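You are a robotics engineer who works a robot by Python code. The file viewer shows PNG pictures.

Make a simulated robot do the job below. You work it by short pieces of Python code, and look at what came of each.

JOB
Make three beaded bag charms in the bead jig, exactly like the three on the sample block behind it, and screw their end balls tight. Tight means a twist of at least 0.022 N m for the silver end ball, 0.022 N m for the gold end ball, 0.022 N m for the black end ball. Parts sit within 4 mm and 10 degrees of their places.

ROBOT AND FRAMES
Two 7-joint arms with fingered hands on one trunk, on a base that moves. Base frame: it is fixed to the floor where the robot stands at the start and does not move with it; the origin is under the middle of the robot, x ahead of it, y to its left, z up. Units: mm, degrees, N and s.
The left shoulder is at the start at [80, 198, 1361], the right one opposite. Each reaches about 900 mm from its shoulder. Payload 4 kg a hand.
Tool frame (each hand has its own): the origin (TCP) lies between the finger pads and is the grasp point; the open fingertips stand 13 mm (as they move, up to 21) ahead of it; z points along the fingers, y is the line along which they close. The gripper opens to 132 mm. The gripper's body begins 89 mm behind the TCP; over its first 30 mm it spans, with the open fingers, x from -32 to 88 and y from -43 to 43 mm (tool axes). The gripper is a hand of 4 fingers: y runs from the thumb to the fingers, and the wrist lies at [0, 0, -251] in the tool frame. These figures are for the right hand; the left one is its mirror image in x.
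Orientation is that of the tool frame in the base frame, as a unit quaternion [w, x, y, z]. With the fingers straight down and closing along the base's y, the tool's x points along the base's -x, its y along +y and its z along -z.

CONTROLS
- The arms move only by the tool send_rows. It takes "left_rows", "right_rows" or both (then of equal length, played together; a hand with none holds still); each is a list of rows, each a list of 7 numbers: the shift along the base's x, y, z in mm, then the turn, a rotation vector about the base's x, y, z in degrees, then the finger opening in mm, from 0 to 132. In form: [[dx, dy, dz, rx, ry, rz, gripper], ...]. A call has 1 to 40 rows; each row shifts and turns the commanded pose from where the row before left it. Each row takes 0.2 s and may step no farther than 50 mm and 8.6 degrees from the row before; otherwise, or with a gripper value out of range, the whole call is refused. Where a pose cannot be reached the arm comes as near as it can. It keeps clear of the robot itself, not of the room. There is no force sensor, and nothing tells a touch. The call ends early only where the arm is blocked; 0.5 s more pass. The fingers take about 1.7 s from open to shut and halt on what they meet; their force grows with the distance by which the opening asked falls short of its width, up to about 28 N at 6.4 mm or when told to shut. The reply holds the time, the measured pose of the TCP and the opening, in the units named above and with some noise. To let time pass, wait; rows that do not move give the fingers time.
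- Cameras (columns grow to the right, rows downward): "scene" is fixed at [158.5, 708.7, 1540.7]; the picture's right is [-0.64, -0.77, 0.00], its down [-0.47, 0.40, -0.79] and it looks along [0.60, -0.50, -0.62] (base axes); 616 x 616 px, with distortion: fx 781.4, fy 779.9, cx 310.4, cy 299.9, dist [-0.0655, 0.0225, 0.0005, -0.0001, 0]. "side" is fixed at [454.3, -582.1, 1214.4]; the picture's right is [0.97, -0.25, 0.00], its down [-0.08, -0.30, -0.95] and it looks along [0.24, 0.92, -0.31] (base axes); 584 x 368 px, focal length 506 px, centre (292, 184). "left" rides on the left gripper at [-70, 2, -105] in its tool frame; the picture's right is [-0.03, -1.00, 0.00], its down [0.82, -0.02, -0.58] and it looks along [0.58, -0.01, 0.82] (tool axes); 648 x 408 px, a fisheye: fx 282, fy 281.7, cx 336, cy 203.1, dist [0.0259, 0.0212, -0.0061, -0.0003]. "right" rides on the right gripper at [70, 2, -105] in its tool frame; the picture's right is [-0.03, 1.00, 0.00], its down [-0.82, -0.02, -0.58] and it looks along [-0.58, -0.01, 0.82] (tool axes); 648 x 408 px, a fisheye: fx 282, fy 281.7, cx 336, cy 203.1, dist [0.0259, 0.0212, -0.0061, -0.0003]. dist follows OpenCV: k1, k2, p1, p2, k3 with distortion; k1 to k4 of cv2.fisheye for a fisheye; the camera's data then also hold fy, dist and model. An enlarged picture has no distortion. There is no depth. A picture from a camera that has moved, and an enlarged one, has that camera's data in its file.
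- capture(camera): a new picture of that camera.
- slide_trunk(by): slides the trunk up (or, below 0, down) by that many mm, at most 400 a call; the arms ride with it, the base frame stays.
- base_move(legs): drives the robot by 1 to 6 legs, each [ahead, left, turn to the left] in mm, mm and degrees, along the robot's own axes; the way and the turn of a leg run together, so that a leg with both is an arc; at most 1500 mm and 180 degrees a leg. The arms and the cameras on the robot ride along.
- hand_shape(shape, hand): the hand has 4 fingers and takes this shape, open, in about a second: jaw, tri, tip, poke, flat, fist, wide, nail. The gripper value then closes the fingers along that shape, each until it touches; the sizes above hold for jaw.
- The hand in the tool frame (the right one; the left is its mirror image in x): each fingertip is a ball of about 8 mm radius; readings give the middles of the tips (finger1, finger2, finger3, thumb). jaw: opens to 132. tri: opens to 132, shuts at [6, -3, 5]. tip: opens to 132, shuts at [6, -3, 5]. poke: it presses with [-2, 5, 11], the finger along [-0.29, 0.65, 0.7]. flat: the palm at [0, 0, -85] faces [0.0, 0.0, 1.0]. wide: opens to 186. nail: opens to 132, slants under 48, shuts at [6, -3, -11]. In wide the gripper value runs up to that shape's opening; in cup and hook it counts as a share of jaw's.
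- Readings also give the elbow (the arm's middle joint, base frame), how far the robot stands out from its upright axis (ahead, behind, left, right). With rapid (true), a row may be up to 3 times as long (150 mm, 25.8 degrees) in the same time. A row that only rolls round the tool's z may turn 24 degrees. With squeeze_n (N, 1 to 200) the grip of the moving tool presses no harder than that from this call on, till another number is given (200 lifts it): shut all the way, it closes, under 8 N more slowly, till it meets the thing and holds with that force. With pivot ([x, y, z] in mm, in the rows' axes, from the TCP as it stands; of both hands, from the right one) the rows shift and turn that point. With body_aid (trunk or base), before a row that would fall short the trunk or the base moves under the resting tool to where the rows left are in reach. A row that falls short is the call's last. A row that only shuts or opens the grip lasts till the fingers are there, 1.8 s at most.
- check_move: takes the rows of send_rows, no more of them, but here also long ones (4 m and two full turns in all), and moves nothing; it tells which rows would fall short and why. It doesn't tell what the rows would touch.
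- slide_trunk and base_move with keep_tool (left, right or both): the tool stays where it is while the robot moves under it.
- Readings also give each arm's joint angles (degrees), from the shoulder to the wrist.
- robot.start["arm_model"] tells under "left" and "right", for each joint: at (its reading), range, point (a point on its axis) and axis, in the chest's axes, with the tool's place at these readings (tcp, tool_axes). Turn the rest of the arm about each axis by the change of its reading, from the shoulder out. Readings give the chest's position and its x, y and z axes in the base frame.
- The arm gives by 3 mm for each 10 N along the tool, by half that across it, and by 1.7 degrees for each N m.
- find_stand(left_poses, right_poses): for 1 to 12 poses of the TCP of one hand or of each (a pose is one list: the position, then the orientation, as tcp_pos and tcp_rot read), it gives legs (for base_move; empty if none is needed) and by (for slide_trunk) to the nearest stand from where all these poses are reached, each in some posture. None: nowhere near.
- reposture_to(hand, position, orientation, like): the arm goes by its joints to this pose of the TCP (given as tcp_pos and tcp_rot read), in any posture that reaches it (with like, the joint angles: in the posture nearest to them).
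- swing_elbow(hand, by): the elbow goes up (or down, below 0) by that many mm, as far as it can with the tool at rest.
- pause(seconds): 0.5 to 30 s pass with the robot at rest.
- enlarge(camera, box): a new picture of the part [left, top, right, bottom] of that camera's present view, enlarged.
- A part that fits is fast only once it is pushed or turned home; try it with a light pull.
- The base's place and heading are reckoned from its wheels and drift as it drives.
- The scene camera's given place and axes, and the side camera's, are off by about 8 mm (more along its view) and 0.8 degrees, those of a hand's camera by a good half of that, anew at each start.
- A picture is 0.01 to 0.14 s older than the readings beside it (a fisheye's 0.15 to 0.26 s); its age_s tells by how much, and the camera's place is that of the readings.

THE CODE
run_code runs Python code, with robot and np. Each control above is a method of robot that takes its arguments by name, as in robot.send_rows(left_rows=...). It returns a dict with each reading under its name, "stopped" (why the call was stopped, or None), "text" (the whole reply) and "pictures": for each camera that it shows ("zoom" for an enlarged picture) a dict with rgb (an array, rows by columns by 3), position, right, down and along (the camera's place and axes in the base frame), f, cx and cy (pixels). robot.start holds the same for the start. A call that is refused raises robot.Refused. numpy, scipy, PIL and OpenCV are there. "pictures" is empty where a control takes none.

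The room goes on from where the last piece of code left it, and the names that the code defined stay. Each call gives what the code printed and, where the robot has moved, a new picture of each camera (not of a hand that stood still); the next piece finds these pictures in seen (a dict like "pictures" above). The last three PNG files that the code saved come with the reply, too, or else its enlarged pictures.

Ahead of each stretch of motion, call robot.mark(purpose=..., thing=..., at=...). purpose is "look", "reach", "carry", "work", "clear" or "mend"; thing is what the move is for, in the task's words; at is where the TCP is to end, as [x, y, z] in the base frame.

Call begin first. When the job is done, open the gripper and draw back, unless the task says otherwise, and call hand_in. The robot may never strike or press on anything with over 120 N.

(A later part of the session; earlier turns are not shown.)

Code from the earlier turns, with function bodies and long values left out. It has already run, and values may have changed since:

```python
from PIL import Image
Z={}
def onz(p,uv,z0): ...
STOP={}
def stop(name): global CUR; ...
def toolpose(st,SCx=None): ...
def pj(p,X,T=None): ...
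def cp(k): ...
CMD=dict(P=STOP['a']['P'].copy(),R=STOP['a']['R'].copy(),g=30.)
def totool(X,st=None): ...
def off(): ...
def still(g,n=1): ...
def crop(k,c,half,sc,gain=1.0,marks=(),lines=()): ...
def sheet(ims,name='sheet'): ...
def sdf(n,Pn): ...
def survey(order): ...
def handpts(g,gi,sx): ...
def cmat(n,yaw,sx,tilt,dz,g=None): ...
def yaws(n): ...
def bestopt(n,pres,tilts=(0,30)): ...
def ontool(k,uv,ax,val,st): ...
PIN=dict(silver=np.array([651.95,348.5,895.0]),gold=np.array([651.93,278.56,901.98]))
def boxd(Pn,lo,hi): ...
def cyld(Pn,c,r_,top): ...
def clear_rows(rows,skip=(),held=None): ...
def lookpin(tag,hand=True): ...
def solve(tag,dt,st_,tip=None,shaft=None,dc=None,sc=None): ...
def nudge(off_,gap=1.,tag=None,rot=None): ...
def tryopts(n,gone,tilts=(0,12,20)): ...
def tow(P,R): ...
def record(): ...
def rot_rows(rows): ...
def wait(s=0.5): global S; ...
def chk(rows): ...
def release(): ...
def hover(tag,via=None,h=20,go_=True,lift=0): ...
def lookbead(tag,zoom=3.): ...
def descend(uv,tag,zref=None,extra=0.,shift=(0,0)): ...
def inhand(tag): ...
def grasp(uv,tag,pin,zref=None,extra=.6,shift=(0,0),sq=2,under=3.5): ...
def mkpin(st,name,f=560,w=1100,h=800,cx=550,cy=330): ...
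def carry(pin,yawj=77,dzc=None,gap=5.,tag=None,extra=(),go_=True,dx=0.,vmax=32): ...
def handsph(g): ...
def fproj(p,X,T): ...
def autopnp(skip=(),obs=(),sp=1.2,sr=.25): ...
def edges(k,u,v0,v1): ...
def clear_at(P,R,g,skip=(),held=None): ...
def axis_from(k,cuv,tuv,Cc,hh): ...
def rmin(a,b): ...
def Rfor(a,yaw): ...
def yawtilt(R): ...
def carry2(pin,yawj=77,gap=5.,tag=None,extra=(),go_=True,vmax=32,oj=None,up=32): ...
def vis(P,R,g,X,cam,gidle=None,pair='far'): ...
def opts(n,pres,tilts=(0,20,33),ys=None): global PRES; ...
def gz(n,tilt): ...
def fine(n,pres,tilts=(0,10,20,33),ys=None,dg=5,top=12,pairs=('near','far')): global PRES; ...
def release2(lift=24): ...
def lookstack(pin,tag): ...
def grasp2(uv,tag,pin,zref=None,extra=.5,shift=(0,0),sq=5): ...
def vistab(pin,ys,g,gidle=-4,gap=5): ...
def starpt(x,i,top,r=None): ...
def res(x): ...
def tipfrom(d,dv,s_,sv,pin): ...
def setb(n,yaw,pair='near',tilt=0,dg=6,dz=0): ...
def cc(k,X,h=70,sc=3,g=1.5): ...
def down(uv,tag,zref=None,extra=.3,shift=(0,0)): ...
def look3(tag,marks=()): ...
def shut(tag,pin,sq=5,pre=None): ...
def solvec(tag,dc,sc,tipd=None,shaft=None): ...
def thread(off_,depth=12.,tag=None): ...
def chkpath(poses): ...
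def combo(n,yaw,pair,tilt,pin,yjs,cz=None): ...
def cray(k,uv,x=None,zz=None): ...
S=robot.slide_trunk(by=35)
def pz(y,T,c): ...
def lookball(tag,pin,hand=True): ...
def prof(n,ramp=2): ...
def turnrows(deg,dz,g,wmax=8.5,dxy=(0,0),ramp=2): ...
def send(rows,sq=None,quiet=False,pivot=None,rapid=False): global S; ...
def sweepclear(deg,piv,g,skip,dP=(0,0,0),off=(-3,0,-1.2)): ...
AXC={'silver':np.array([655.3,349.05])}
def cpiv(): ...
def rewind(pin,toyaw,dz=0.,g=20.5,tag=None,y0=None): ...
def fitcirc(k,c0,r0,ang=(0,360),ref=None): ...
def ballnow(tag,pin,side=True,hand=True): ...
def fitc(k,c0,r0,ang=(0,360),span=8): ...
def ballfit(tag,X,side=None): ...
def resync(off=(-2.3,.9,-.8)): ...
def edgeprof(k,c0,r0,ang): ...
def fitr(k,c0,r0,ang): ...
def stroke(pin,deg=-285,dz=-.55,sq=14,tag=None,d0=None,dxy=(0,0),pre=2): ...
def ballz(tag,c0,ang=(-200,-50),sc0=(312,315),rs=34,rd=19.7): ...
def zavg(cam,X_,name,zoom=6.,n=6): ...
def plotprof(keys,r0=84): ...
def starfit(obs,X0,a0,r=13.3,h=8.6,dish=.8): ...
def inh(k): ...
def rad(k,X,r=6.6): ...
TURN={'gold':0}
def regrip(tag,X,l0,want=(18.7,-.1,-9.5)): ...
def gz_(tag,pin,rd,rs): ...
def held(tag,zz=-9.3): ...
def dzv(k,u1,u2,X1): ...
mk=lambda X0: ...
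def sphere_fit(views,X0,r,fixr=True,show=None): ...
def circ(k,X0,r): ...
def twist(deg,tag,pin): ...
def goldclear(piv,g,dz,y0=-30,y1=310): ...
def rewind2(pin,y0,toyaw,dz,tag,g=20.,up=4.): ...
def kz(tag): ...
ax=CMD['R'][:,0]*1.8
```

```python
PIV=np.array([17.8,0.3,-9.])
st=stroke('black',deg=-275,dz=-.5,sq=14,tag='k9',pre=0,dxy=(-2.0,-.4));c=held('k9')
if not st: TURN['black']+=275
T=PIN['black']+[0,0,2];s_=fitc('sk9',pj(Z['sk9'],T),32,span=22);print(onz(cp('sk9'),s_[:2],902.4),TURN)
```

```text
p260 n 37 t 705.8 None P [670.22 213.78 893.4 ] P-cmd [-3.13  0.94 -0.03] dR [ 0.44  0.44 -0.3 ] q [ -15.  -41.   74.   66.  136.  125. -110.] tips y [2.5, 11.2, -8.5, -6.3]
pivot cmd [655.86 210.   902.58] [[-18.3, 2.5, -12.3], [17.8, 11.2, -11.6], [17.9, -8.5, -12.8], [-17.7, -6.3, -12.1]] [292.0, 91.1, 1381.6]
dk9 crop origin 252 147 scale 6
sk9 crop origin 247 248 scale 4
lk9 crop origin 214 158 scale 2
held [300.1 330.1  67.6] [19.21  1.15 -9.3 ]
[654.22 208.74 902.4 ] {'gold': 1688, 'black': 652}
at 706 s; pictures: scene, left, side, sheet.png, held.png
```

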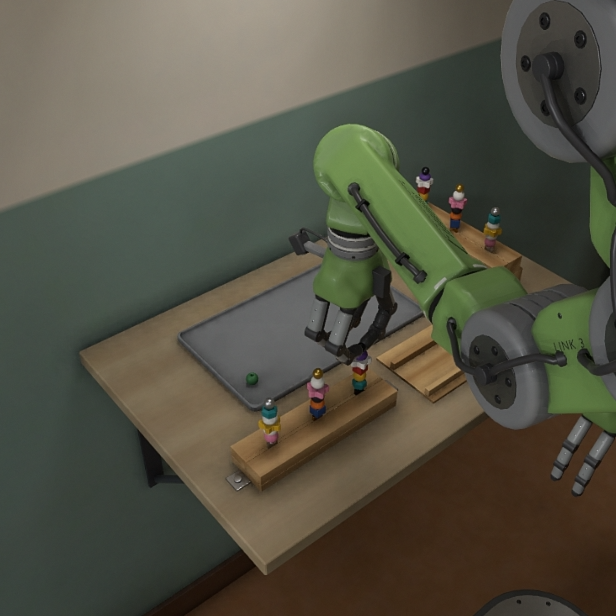

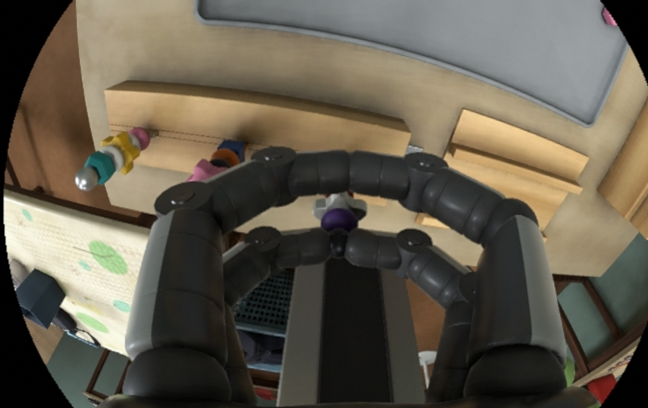

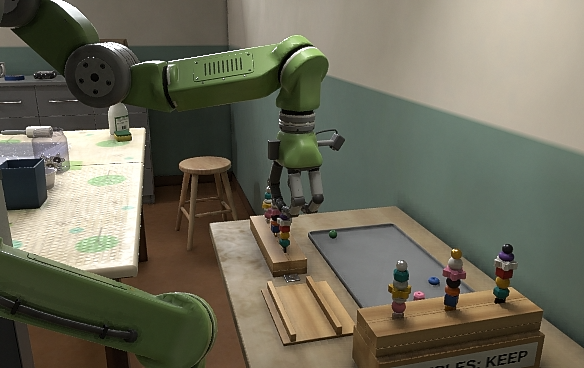

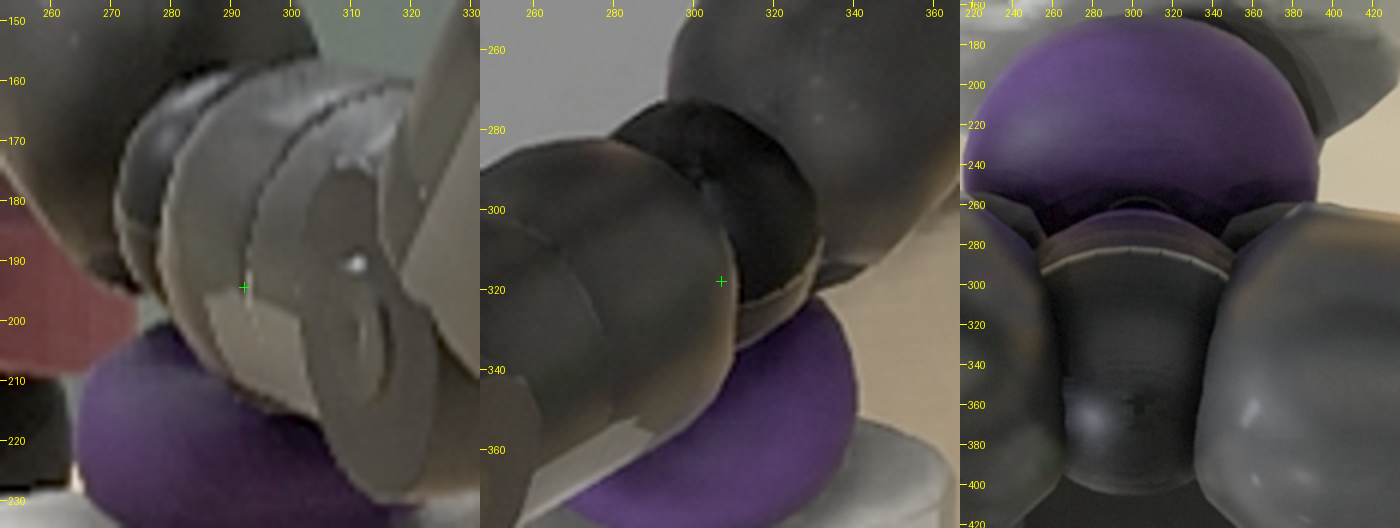

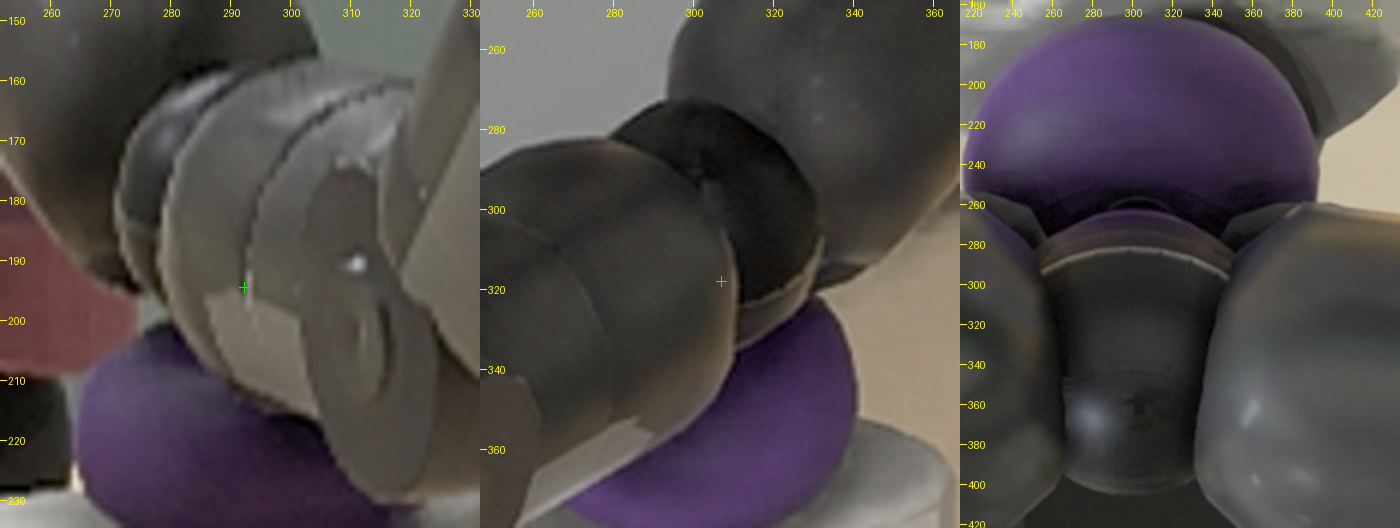

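```python
AXC['black']=np.array([657.0,210.7])
rewind2('black',10,285,-.2,'k10');X=kz('k10');d=regrip('k10',X,(305,318),want=(18.6,.3,-8.8))
```

```text
dk10o crop origin 252 147 scale 6
sk10o crop origin 247 248 scale 4
lk10o crop origin 214 158 scale 2
p262 n 21 t 711.1 None P [659.01 192.4  893.21] P-cmd [-2.34 -1.12 -0.02] dR [ 0.56 -0.06 -0.08] q [-20. -18.  28. 102. 119. 147. 154.] tips y [18.4, 17.7, -17.8, -17.1]
pivot cmd [657.   210.7  902.38] yaw 285.0026855766955
dk10 crop origin 252 147 scale 6
sk10 crop origin 247 248 scale 4
lk10 crop origin 214 158 scale 2
ball [293.26 188.9 ] [305.48 310.01  32.1 ] [652.34 208.51 902.26] [0.1, 0.1]
z-tip 1.747 tool [17.44 -2.22 -8.77]
hand [318.69 310.    67.97] ball in tool [17.11 -0.53 -8.77] fixed cams [17.44 -2.22 -8.77] move [-0.42 -1.65 -0.07]
at 711 s; pictures: scene, left, side, held.png, sheet.png
```

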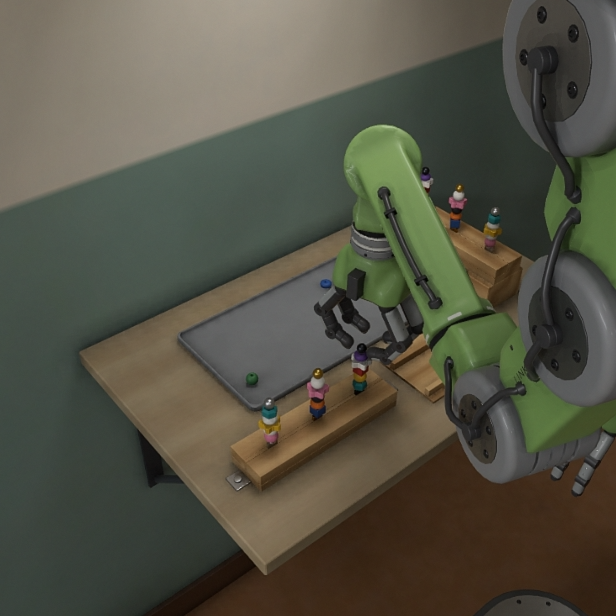

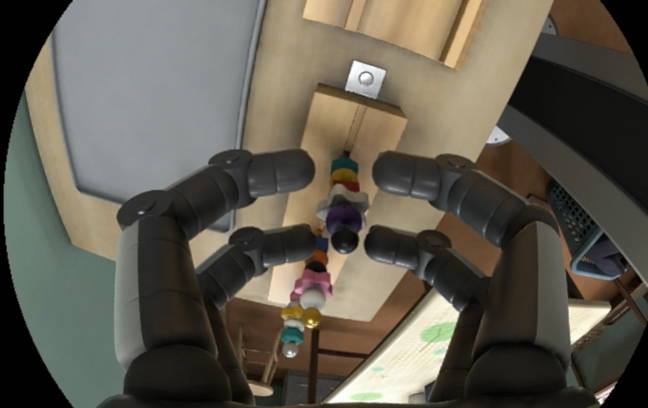

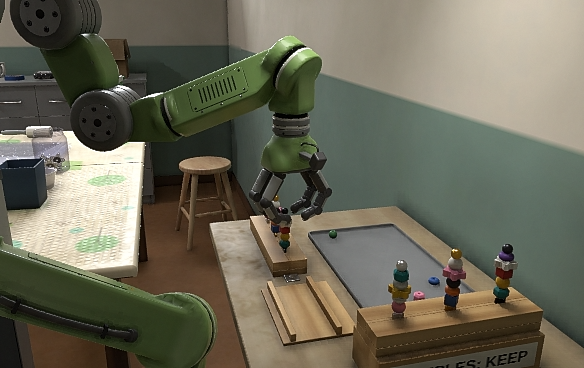

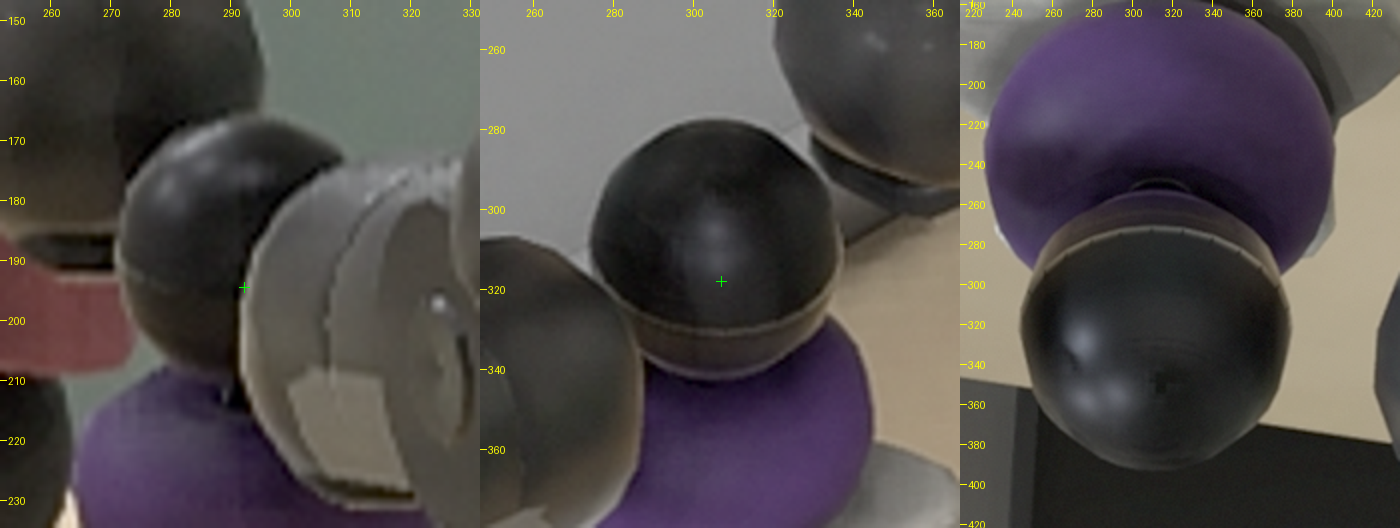

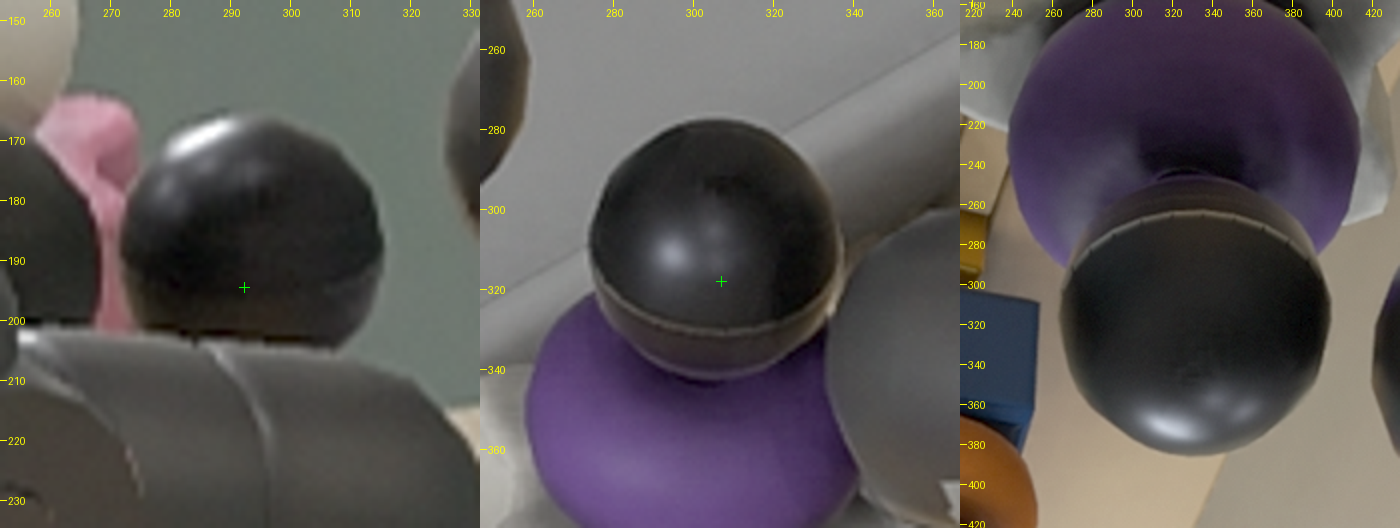

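```python
d=regrip('k10',X,(331,316),want=(18.6,.3,-8.8))
send([[-1.5,0,0,0,0,0,20]]+still(0,5),sq=14);lookball('k11','black');c=held('k11')
T=PIN['black']+[0,0,2];s_=fitc('sk11',pj(Z['sk11'],T),32,span=22);X0=onz(cp('sk11'),s_[:2],902.26);print(X0,cpiv())
```

```text
hand [330.67 315.4   68.38] ball in tool [17.76 -1.68 -8.77] fixed cams [17.44 -2.22 -8.77] move [-1.7  -1.32 -0.07]
p263 n 6 t 713.4 None P [656.66 193.59 894.37] P-cmd [-3.18  0.08  1.14] dR [ 0.46  0.06 -0.26] q [-20. -18.  28. 102. 119. 148. 154.] tips y [2.8, 11.1, -10.2, -6.0]
dk11 crop origin 252 147 scale 6
sk11 crop origin 247 248 scale 4
lk11 crop origin 214 158 scale 2
held [318.2 313.8  70.5] [17.1  -0.48 -9.3 ]
[652.82 206.77 902.26] [655.5  210.7  902.38]
at 713 s; pictures: scene, left, side, sheet.png
```

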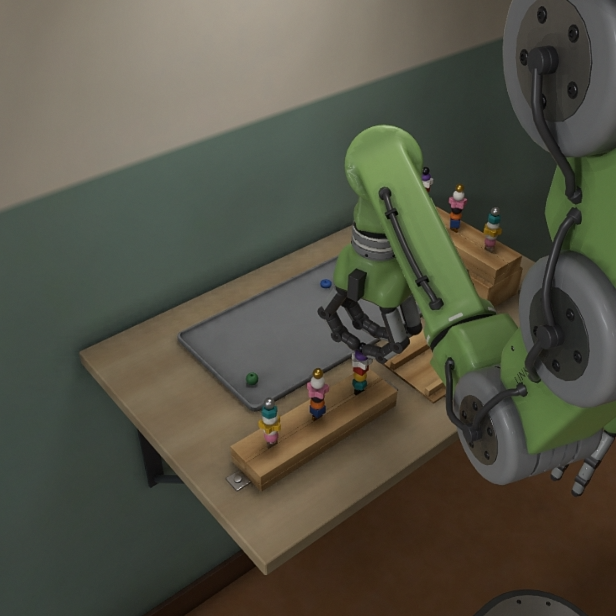

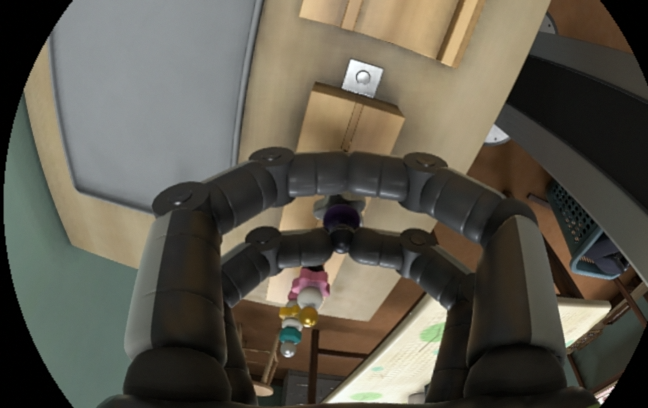

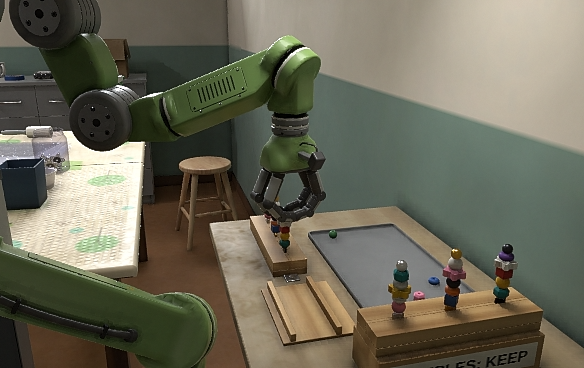

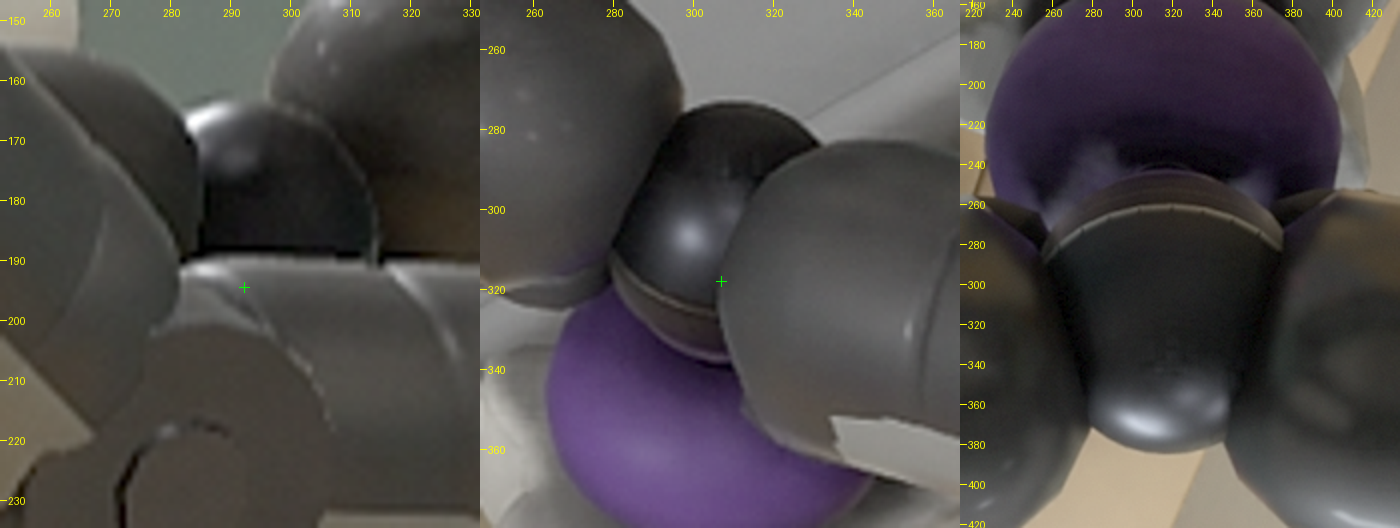

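```python
PIV=np.array([16.0,-0.3,-9.])
st=stroke('black',deg=-275,dz=-.6,sq=14,tag='k12',pre=0,dxy=(-.8,.4));c=held('k12')
if not st: TURN['black']+=275
T=PIN['black']+[0,0,2];s_=fitc('sk12',pj(Z['sk12'],T),32,span=22);print(onz(cp('sk12'),s_[:2],901.8),TURN)
```

```text
p264 n 37 t 720.9 None P [666.76 212.91 894.12] P-cmd [-3.45  0.59  1.49] dR [ 0.11  0.32 -0.11] q [ -15.  -42.   74.   68.  136.  125. -109.] tips y [2.8, 9.0, -10.2, -6.0]
pivot cmd [654.59 209.21 901.76] [[-17.1, 2.8, -11.7], [18.1, 9.0, -13.0], [18.2, -10.2, -11.5], [-18.3, -6.0, -11.7]] [290.3, 90.2, 1379.9]
dk12 crop origin 252 147 scale 6
sk12 crop origin 247 248 scale 4
lk12 crop origin 214 158 scale 2
held [320.2 311.4  71.1] [16.8  -0.66 -9.3 ]
[652.8  207.17 901.8 ] {'gold': 1688, 'black': 927}
at 721 s; pictures: scene, left, side, sheet.png, held.png
```

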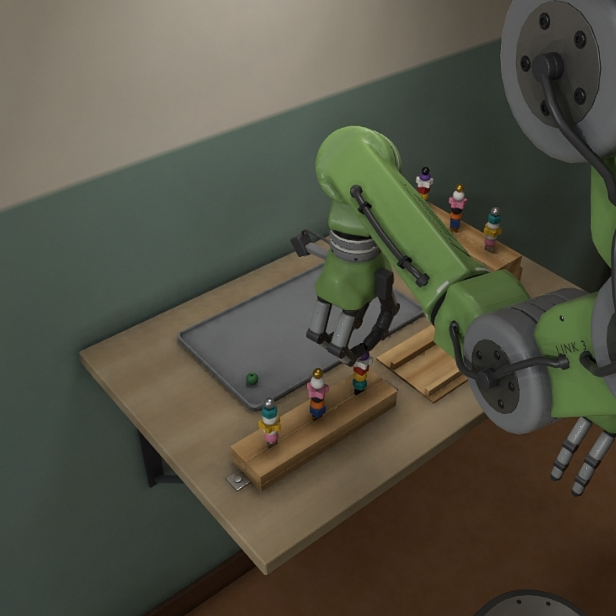

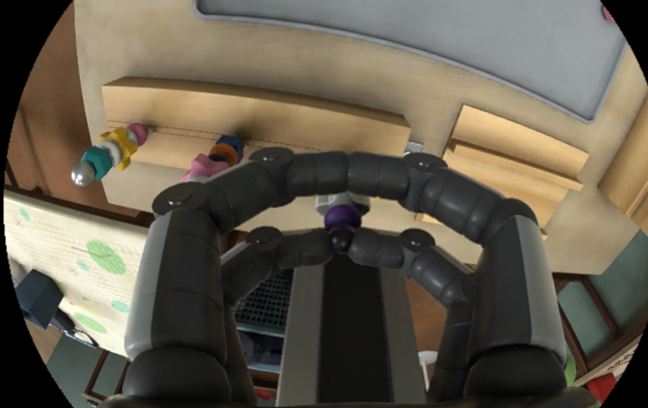

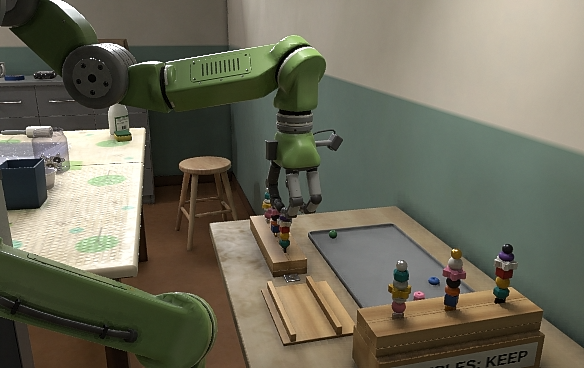

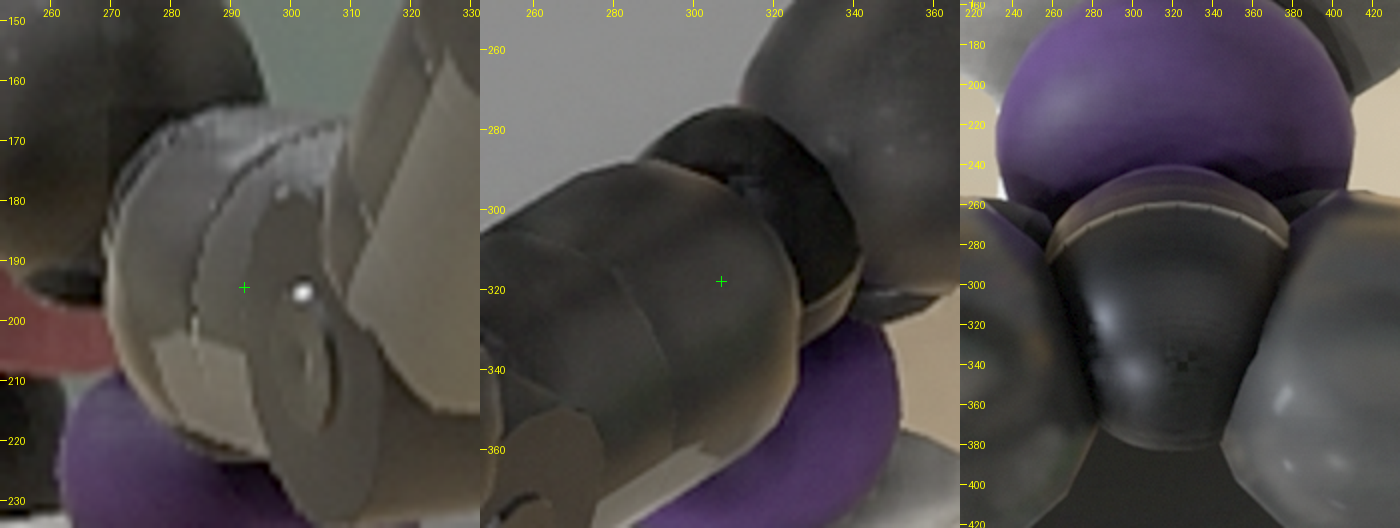

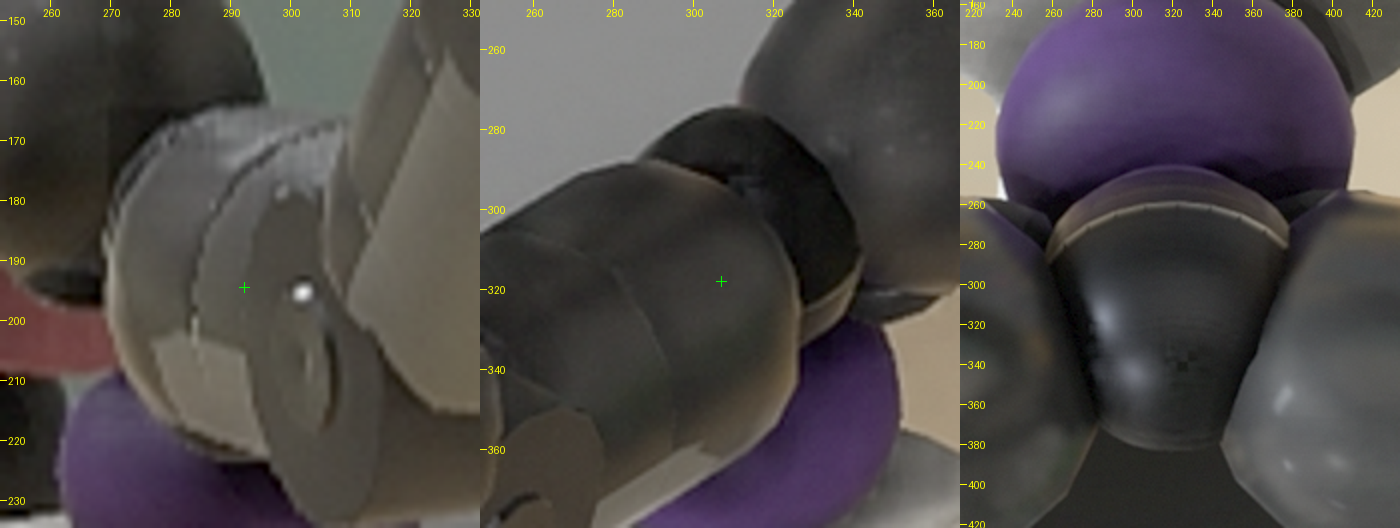

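```python
PIV=np.array([17.8,0.3,-9.]);AXC['black']=np.array([655.4,210.1])
rewind2('black',10,285,-.2,'k13');X=kz('k13')
def lpix(tag,X):
    P,R=toolpose(Z['l'+tag]['stop']);return pj(Z['l'+tag],X+R@np.array([.5,.5,0]))
d=regrip('k13',X,lpix('k13',X),want=(18.6,.3,-8.8))
```

```text
dk13o crop origin 252 147 scale 6
sk13o crop origin 247 248 scale 4
lk13o crop origin 214 158 scale 2
p266 n 21 t 726.2 None P [655.74 193.25 895.21] P-cmd [-4.01  0.33  2.78] dR [ 0.3  -0.06  0.04] q [-20. -18.  28. 103. 119. 148. 154.] tips y [17.6, 18.5, -17.4, -18.6]
pivot cmd [655.4  210.1  901.58] yaw 285.00268557669546
dk13 crop origin 252 147 scale 6
sk13 crop origin 247 248 scale 4
lk13 crop origin 214 158 scale 2
ball [292.02 190.67] [306.96 312.43  31.99] [651.96 208.41 901.79] [0.2, 0.2]
z-tip 1.284 tool [15.71  0.34 -6.38]
hand [301.66 300.72  69.63] ball in tool [18.15  1.02 -6.38] fixed cams [15.71  0.34 -6.38] move [ 0.82 -0.21 -2.42]
at 726 s; pictures: scene, left, side, held.png, sheet.png
```

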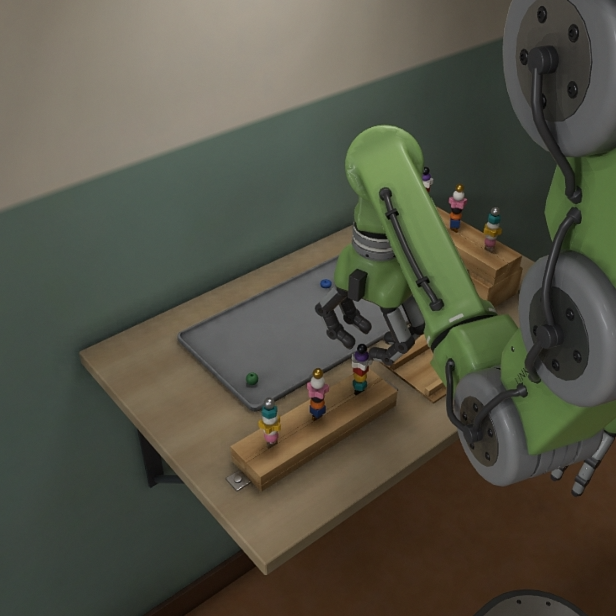

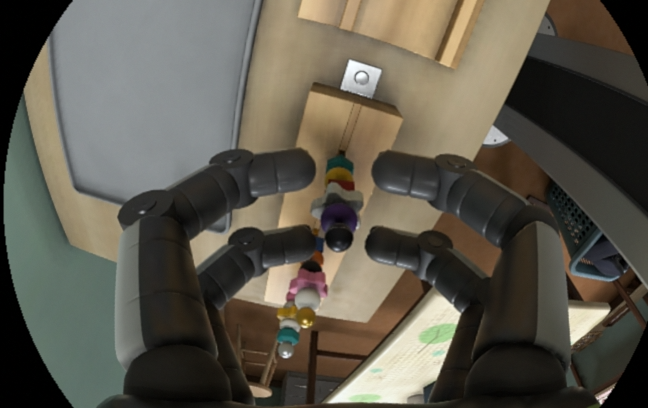

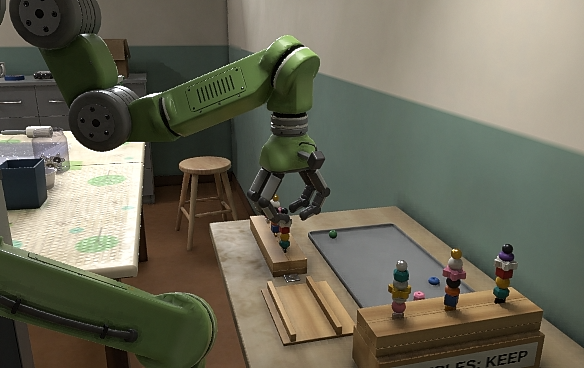

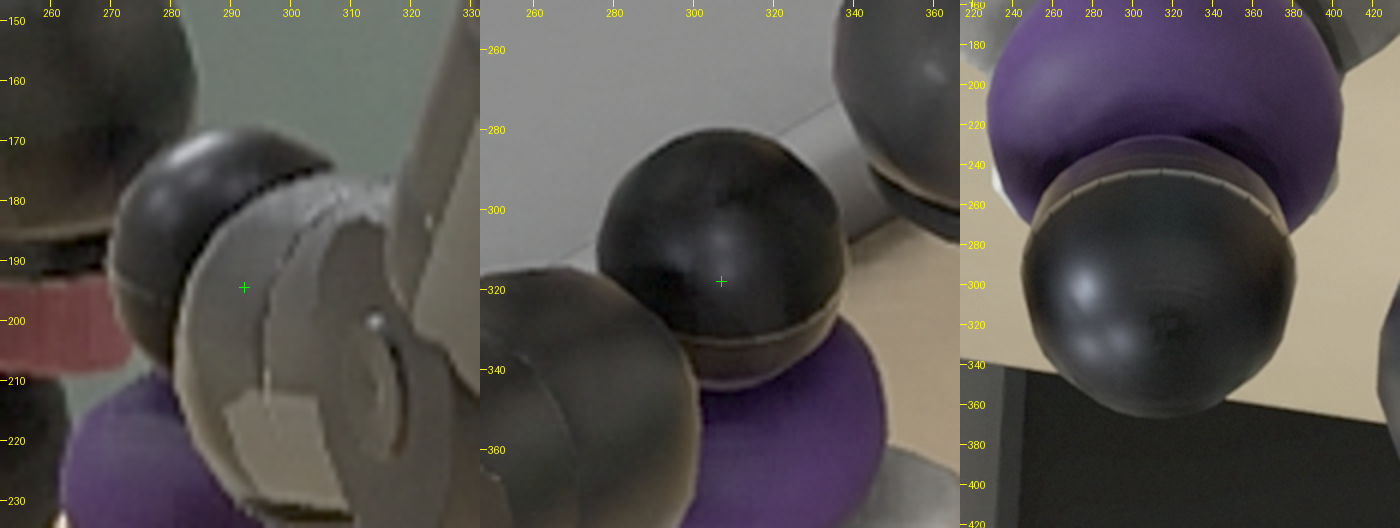

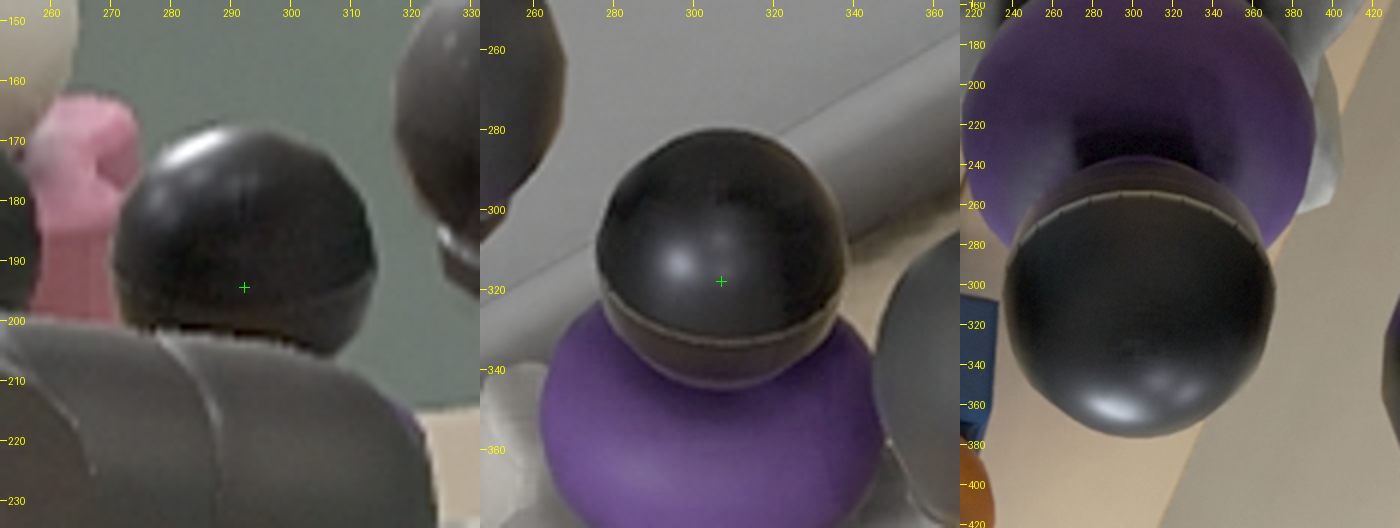

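```python
send([[.5,0,-1.8,0,0,0,20]]+still(20,1));print(S['chest position'])
tz=totool(X)[2];print('ball tool',totool(X))
if -9.7<tz<-7.3:
    send(still(0,5),sq=14);lookball('k14','black');c=held('k14')
    T=PIN['black']+[0,0,2];s_=fitc('sk14',pj(Z['sk14'],T),32,span=22);X0=onz(cp('sk14'),s_[:2],901.8);print(X0,cpiv())
```

```text
p267 n 2 t 726.7 None P [656.94 192.87 892.07] P-cmd [-3.31 -0.04  1.44] dR [ 0.26 -0.11 -0.06] q [-20. -18.  27. 103. 120. 147. 154.] tips y [17.6, 18.5, -17.4, -18.6]
[290.9, 90.1, 1383.1]
ball tool [16.41 -0.72 -9.53]
p268 n 5 t 728.7 None P [656.88 193.06 891.94] P-cmd [-3.37  0.14  1.31] dR [ 0.29 -0.13 -0.08] q [-20. -18.  27. 103. 120. 147. 154.] tips y [3.4, 10.1, -10.7, -6.4]
dk14 crop origin 252 147 scale 6
sk14 crop origin 247 248 scale 4
lk14 crop origin 214 158 scale 2
held [312.5 307.   71.3] [16.27  0.08 -9.3 ]
[653.53 206.55 901.8 ] [655.9  210.1  899.78]
at 729 s; pictures: scene, left, side, sheet.png
```

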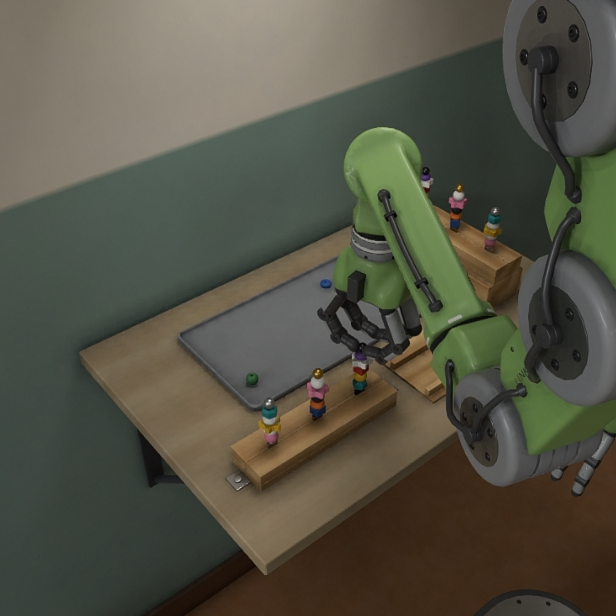

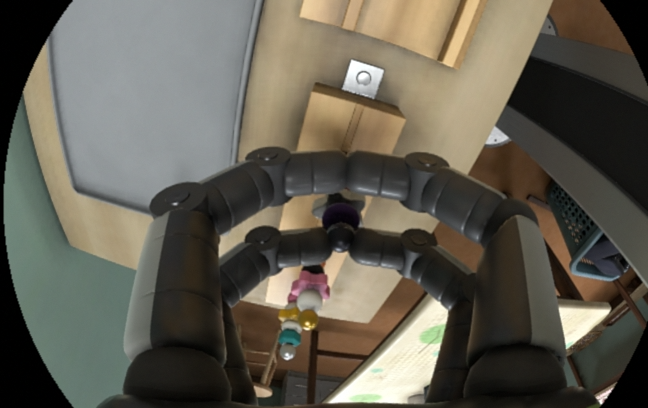

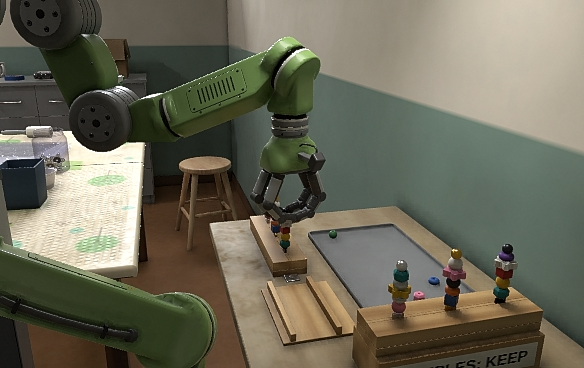

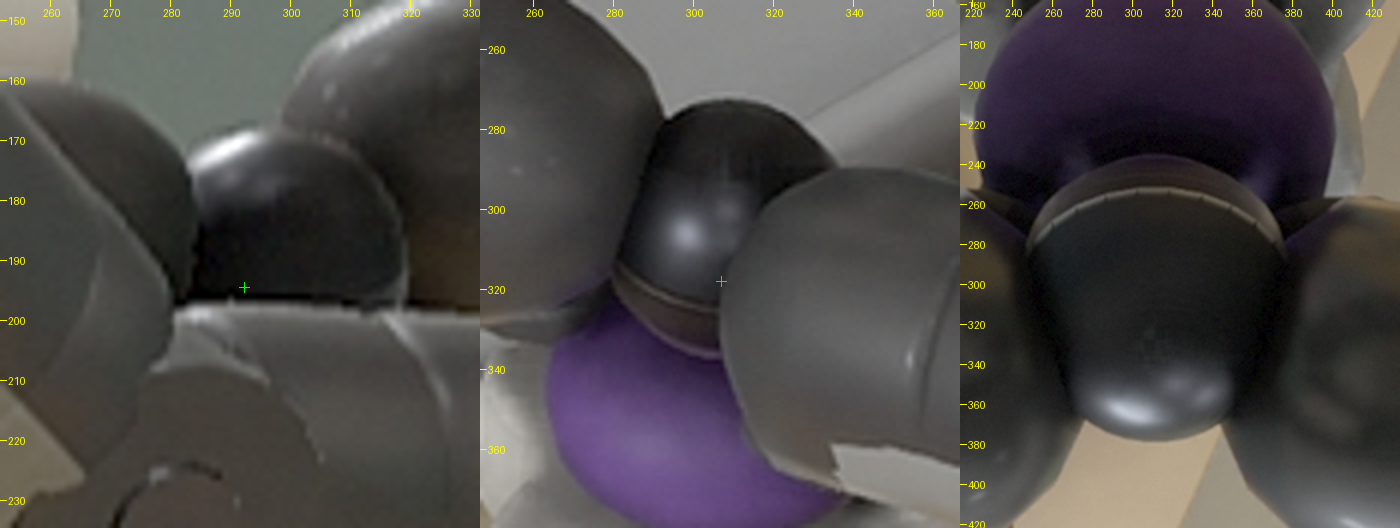

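```python
PIV=np.array([15.4,0.,-9.])
st=stroke('black',deg=-275,dz=.3,sq=14,tag='k15',pre=0,dxy=(-1.3,1.3));c=held('k15')
if not st: TURN['black']+=275
T=PIN['black']+[0,0,2];s_=fitc('sk15',pj(Z['sk15'],T),32,span=22);print(onz(cp('sk15'),s_[:2],901.35),TURN)
```

```text
p269 n 37 t 736.2 None P [666.53 211.51 891.75] P-cmd [-3.49 -0.21  0.82] dR [0.27 0.48 0.05] q [ -15.  -41.   73.   68.  136.  125. -109.] tips y [3.4, 9.7, -10.5, -6.4]
pivot cmd [654.93 209.   900.06] [[-17.4, 3.4, -11.2], [18.7, 9.7, -11.6], [17.8, -10.5, -12.2], [-17.8, -6.4, -12.1]] [290.7, 90.1, 1380.2]
dk15 crop origin 252 147 scale 6
sk15 crop origin 247 248 scale 4
lk15 crop origin 214 158 scale 2
held [312.9 304.6  70.2] [15.97  0.05 -9.3 ]
[655.01 207.24 901.35] {'gold': 1688, 'black': 1202}
at 736 s; pictures: scene, left, side, sheet.png, held.png
```

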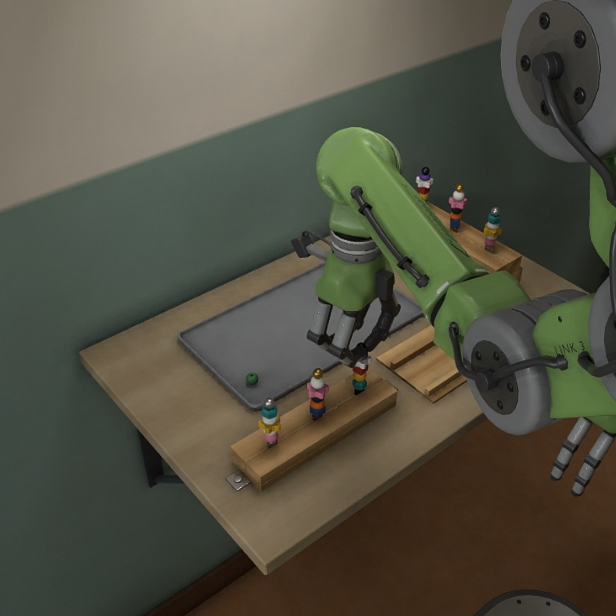

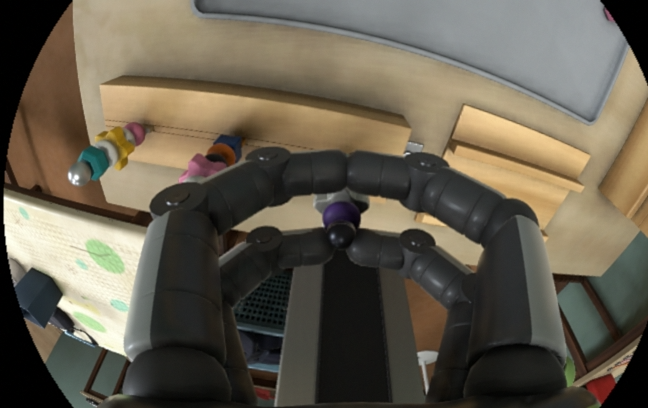

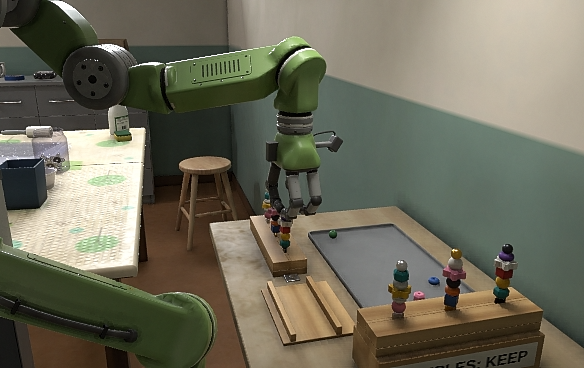

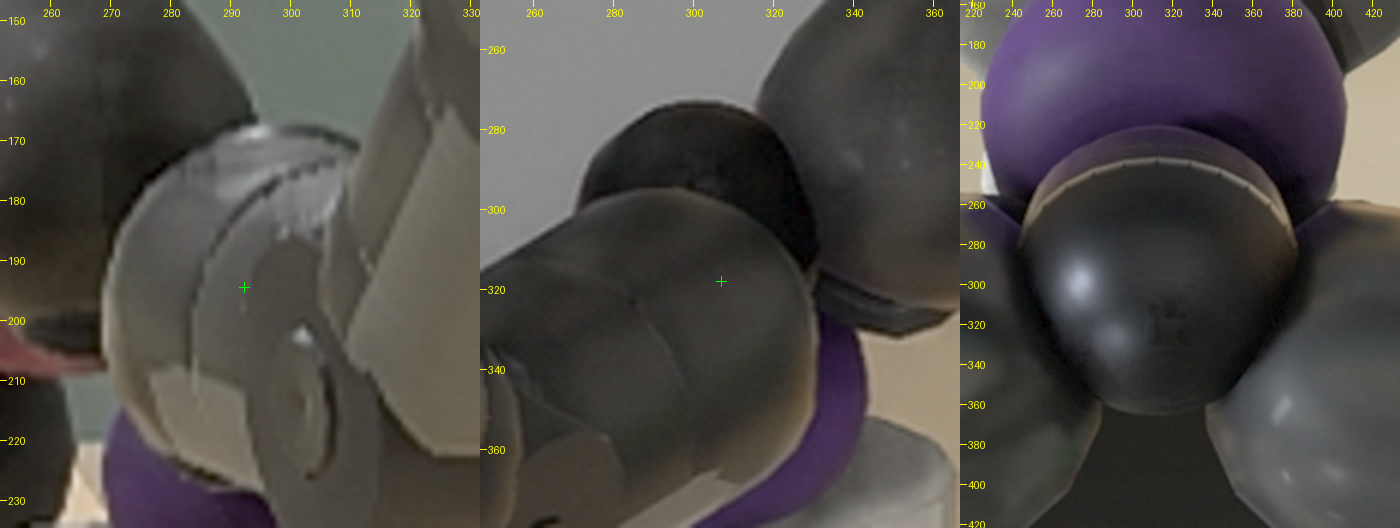

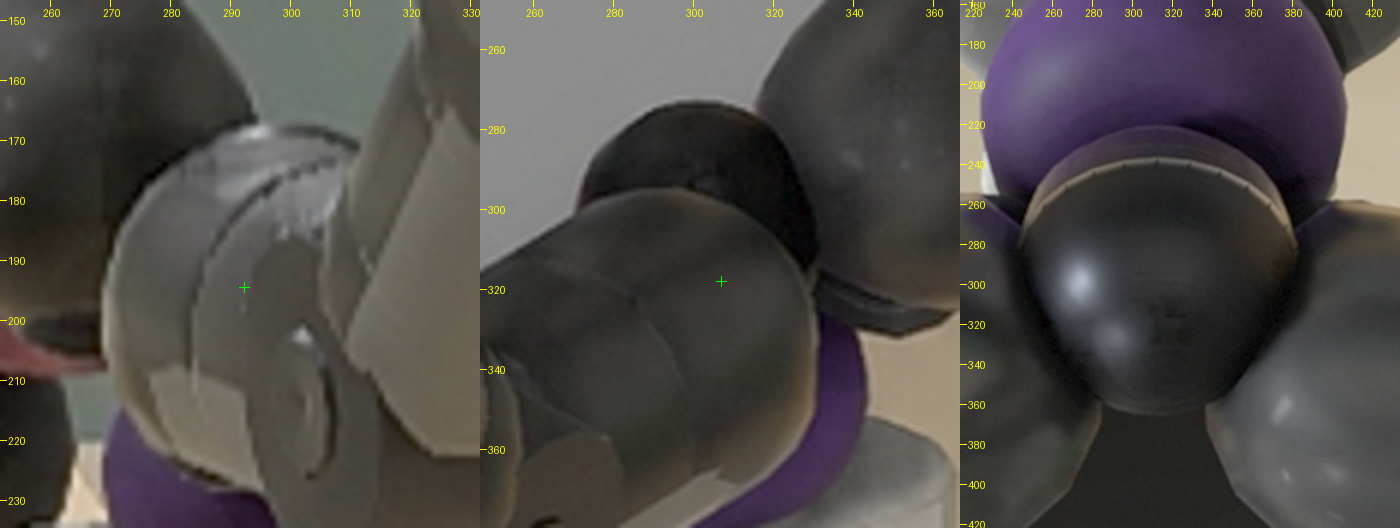

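```python
send(still(20,1),sq=200,quiet=True);lookball('k16o','black');Image.open('sheet.png').copy().save('held.png')
T=PIN['black']+[0,0,1];s_=fitc('sk16o',pj(Z['sk16o'],T),32,span=22);X0=onz(cp('sk16o'),s_[:2],901.33);print('ball',X0)
assert np.linalg.norm(X0[:2]-PIN['black'][:2])<4
PIV=np.array([18.6,0.3,-9.]);AXC['black']=X0[:2]+[2.9,1.9]
def rewind3(pin,y0,toyaw,dz,tag,g=20.,up=4.):
    d=AXC[pin]-cpiv()[:2];rows=turnrows(toyaw-y0,0,g,wmax=17);n=len(rows)
    rows[0][2]+=up*.6;rows[1][2]+=up*.4
    for r_,f in zip(rows[-7:-2],(.15,.25,.25,.2,.15)): r_[2]+=(dz-up)*f;r_[0]+=d[0]*f;r_[1]+=d[1]*f
    send(rows+still(g,2),pivot=CMD['R']@PIV,rapid=True);print('pivot cmd',cpiv(),'yaw',yawtilt(CMD['R'])[0]);lookball(tag,pin)
rewind3('black',10,285,.2,'k16');X=kz('k16')
d=regrip('k16',X,lpix('k16',X),want=(19.0,.3,-8.7))
```

```text
dk16o crop origin 252 147 scale 6
sk16o crop origin 247 248 scale 4
lk16o crop origin 214 158 scale 2
ball [654.45 208.08 901.33]
p271 n 21 t 741.7 None P [659.25 191.72 891.08] P-cmd [-2.66 -0.31 -0.05] dR [ 0.26 -0.05  0.27] q [-20. -18.  27. 102. 120. 147. 155.] tips y [18.5, 17.7, -19.2, -18.3]
pivot cmd [657.35 209.98 900.29] yaw 285.0026855766954
dk16 crop origin 252 147 scale 6
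sk16 crop origin 247 248 scale 4
lk16 crop origin 214 158 scale 2
ball [292.95 192.17] [306.04 312.13  31.28] [652.29 208.26 901.44] [0.3, 0.3]
z-tip 0.927 tool [ 17.92  -2.27 -10.15]
hand [328.66 323.45  69.34] ball in tool [ 17.5   -1.45 -10.15] fixed cams [ 17.92  -2.27 -10.15] move [-1.3  -1.93  1.42]
at 742 s; pictures: scene, left, side, held.png, sheet.png
```

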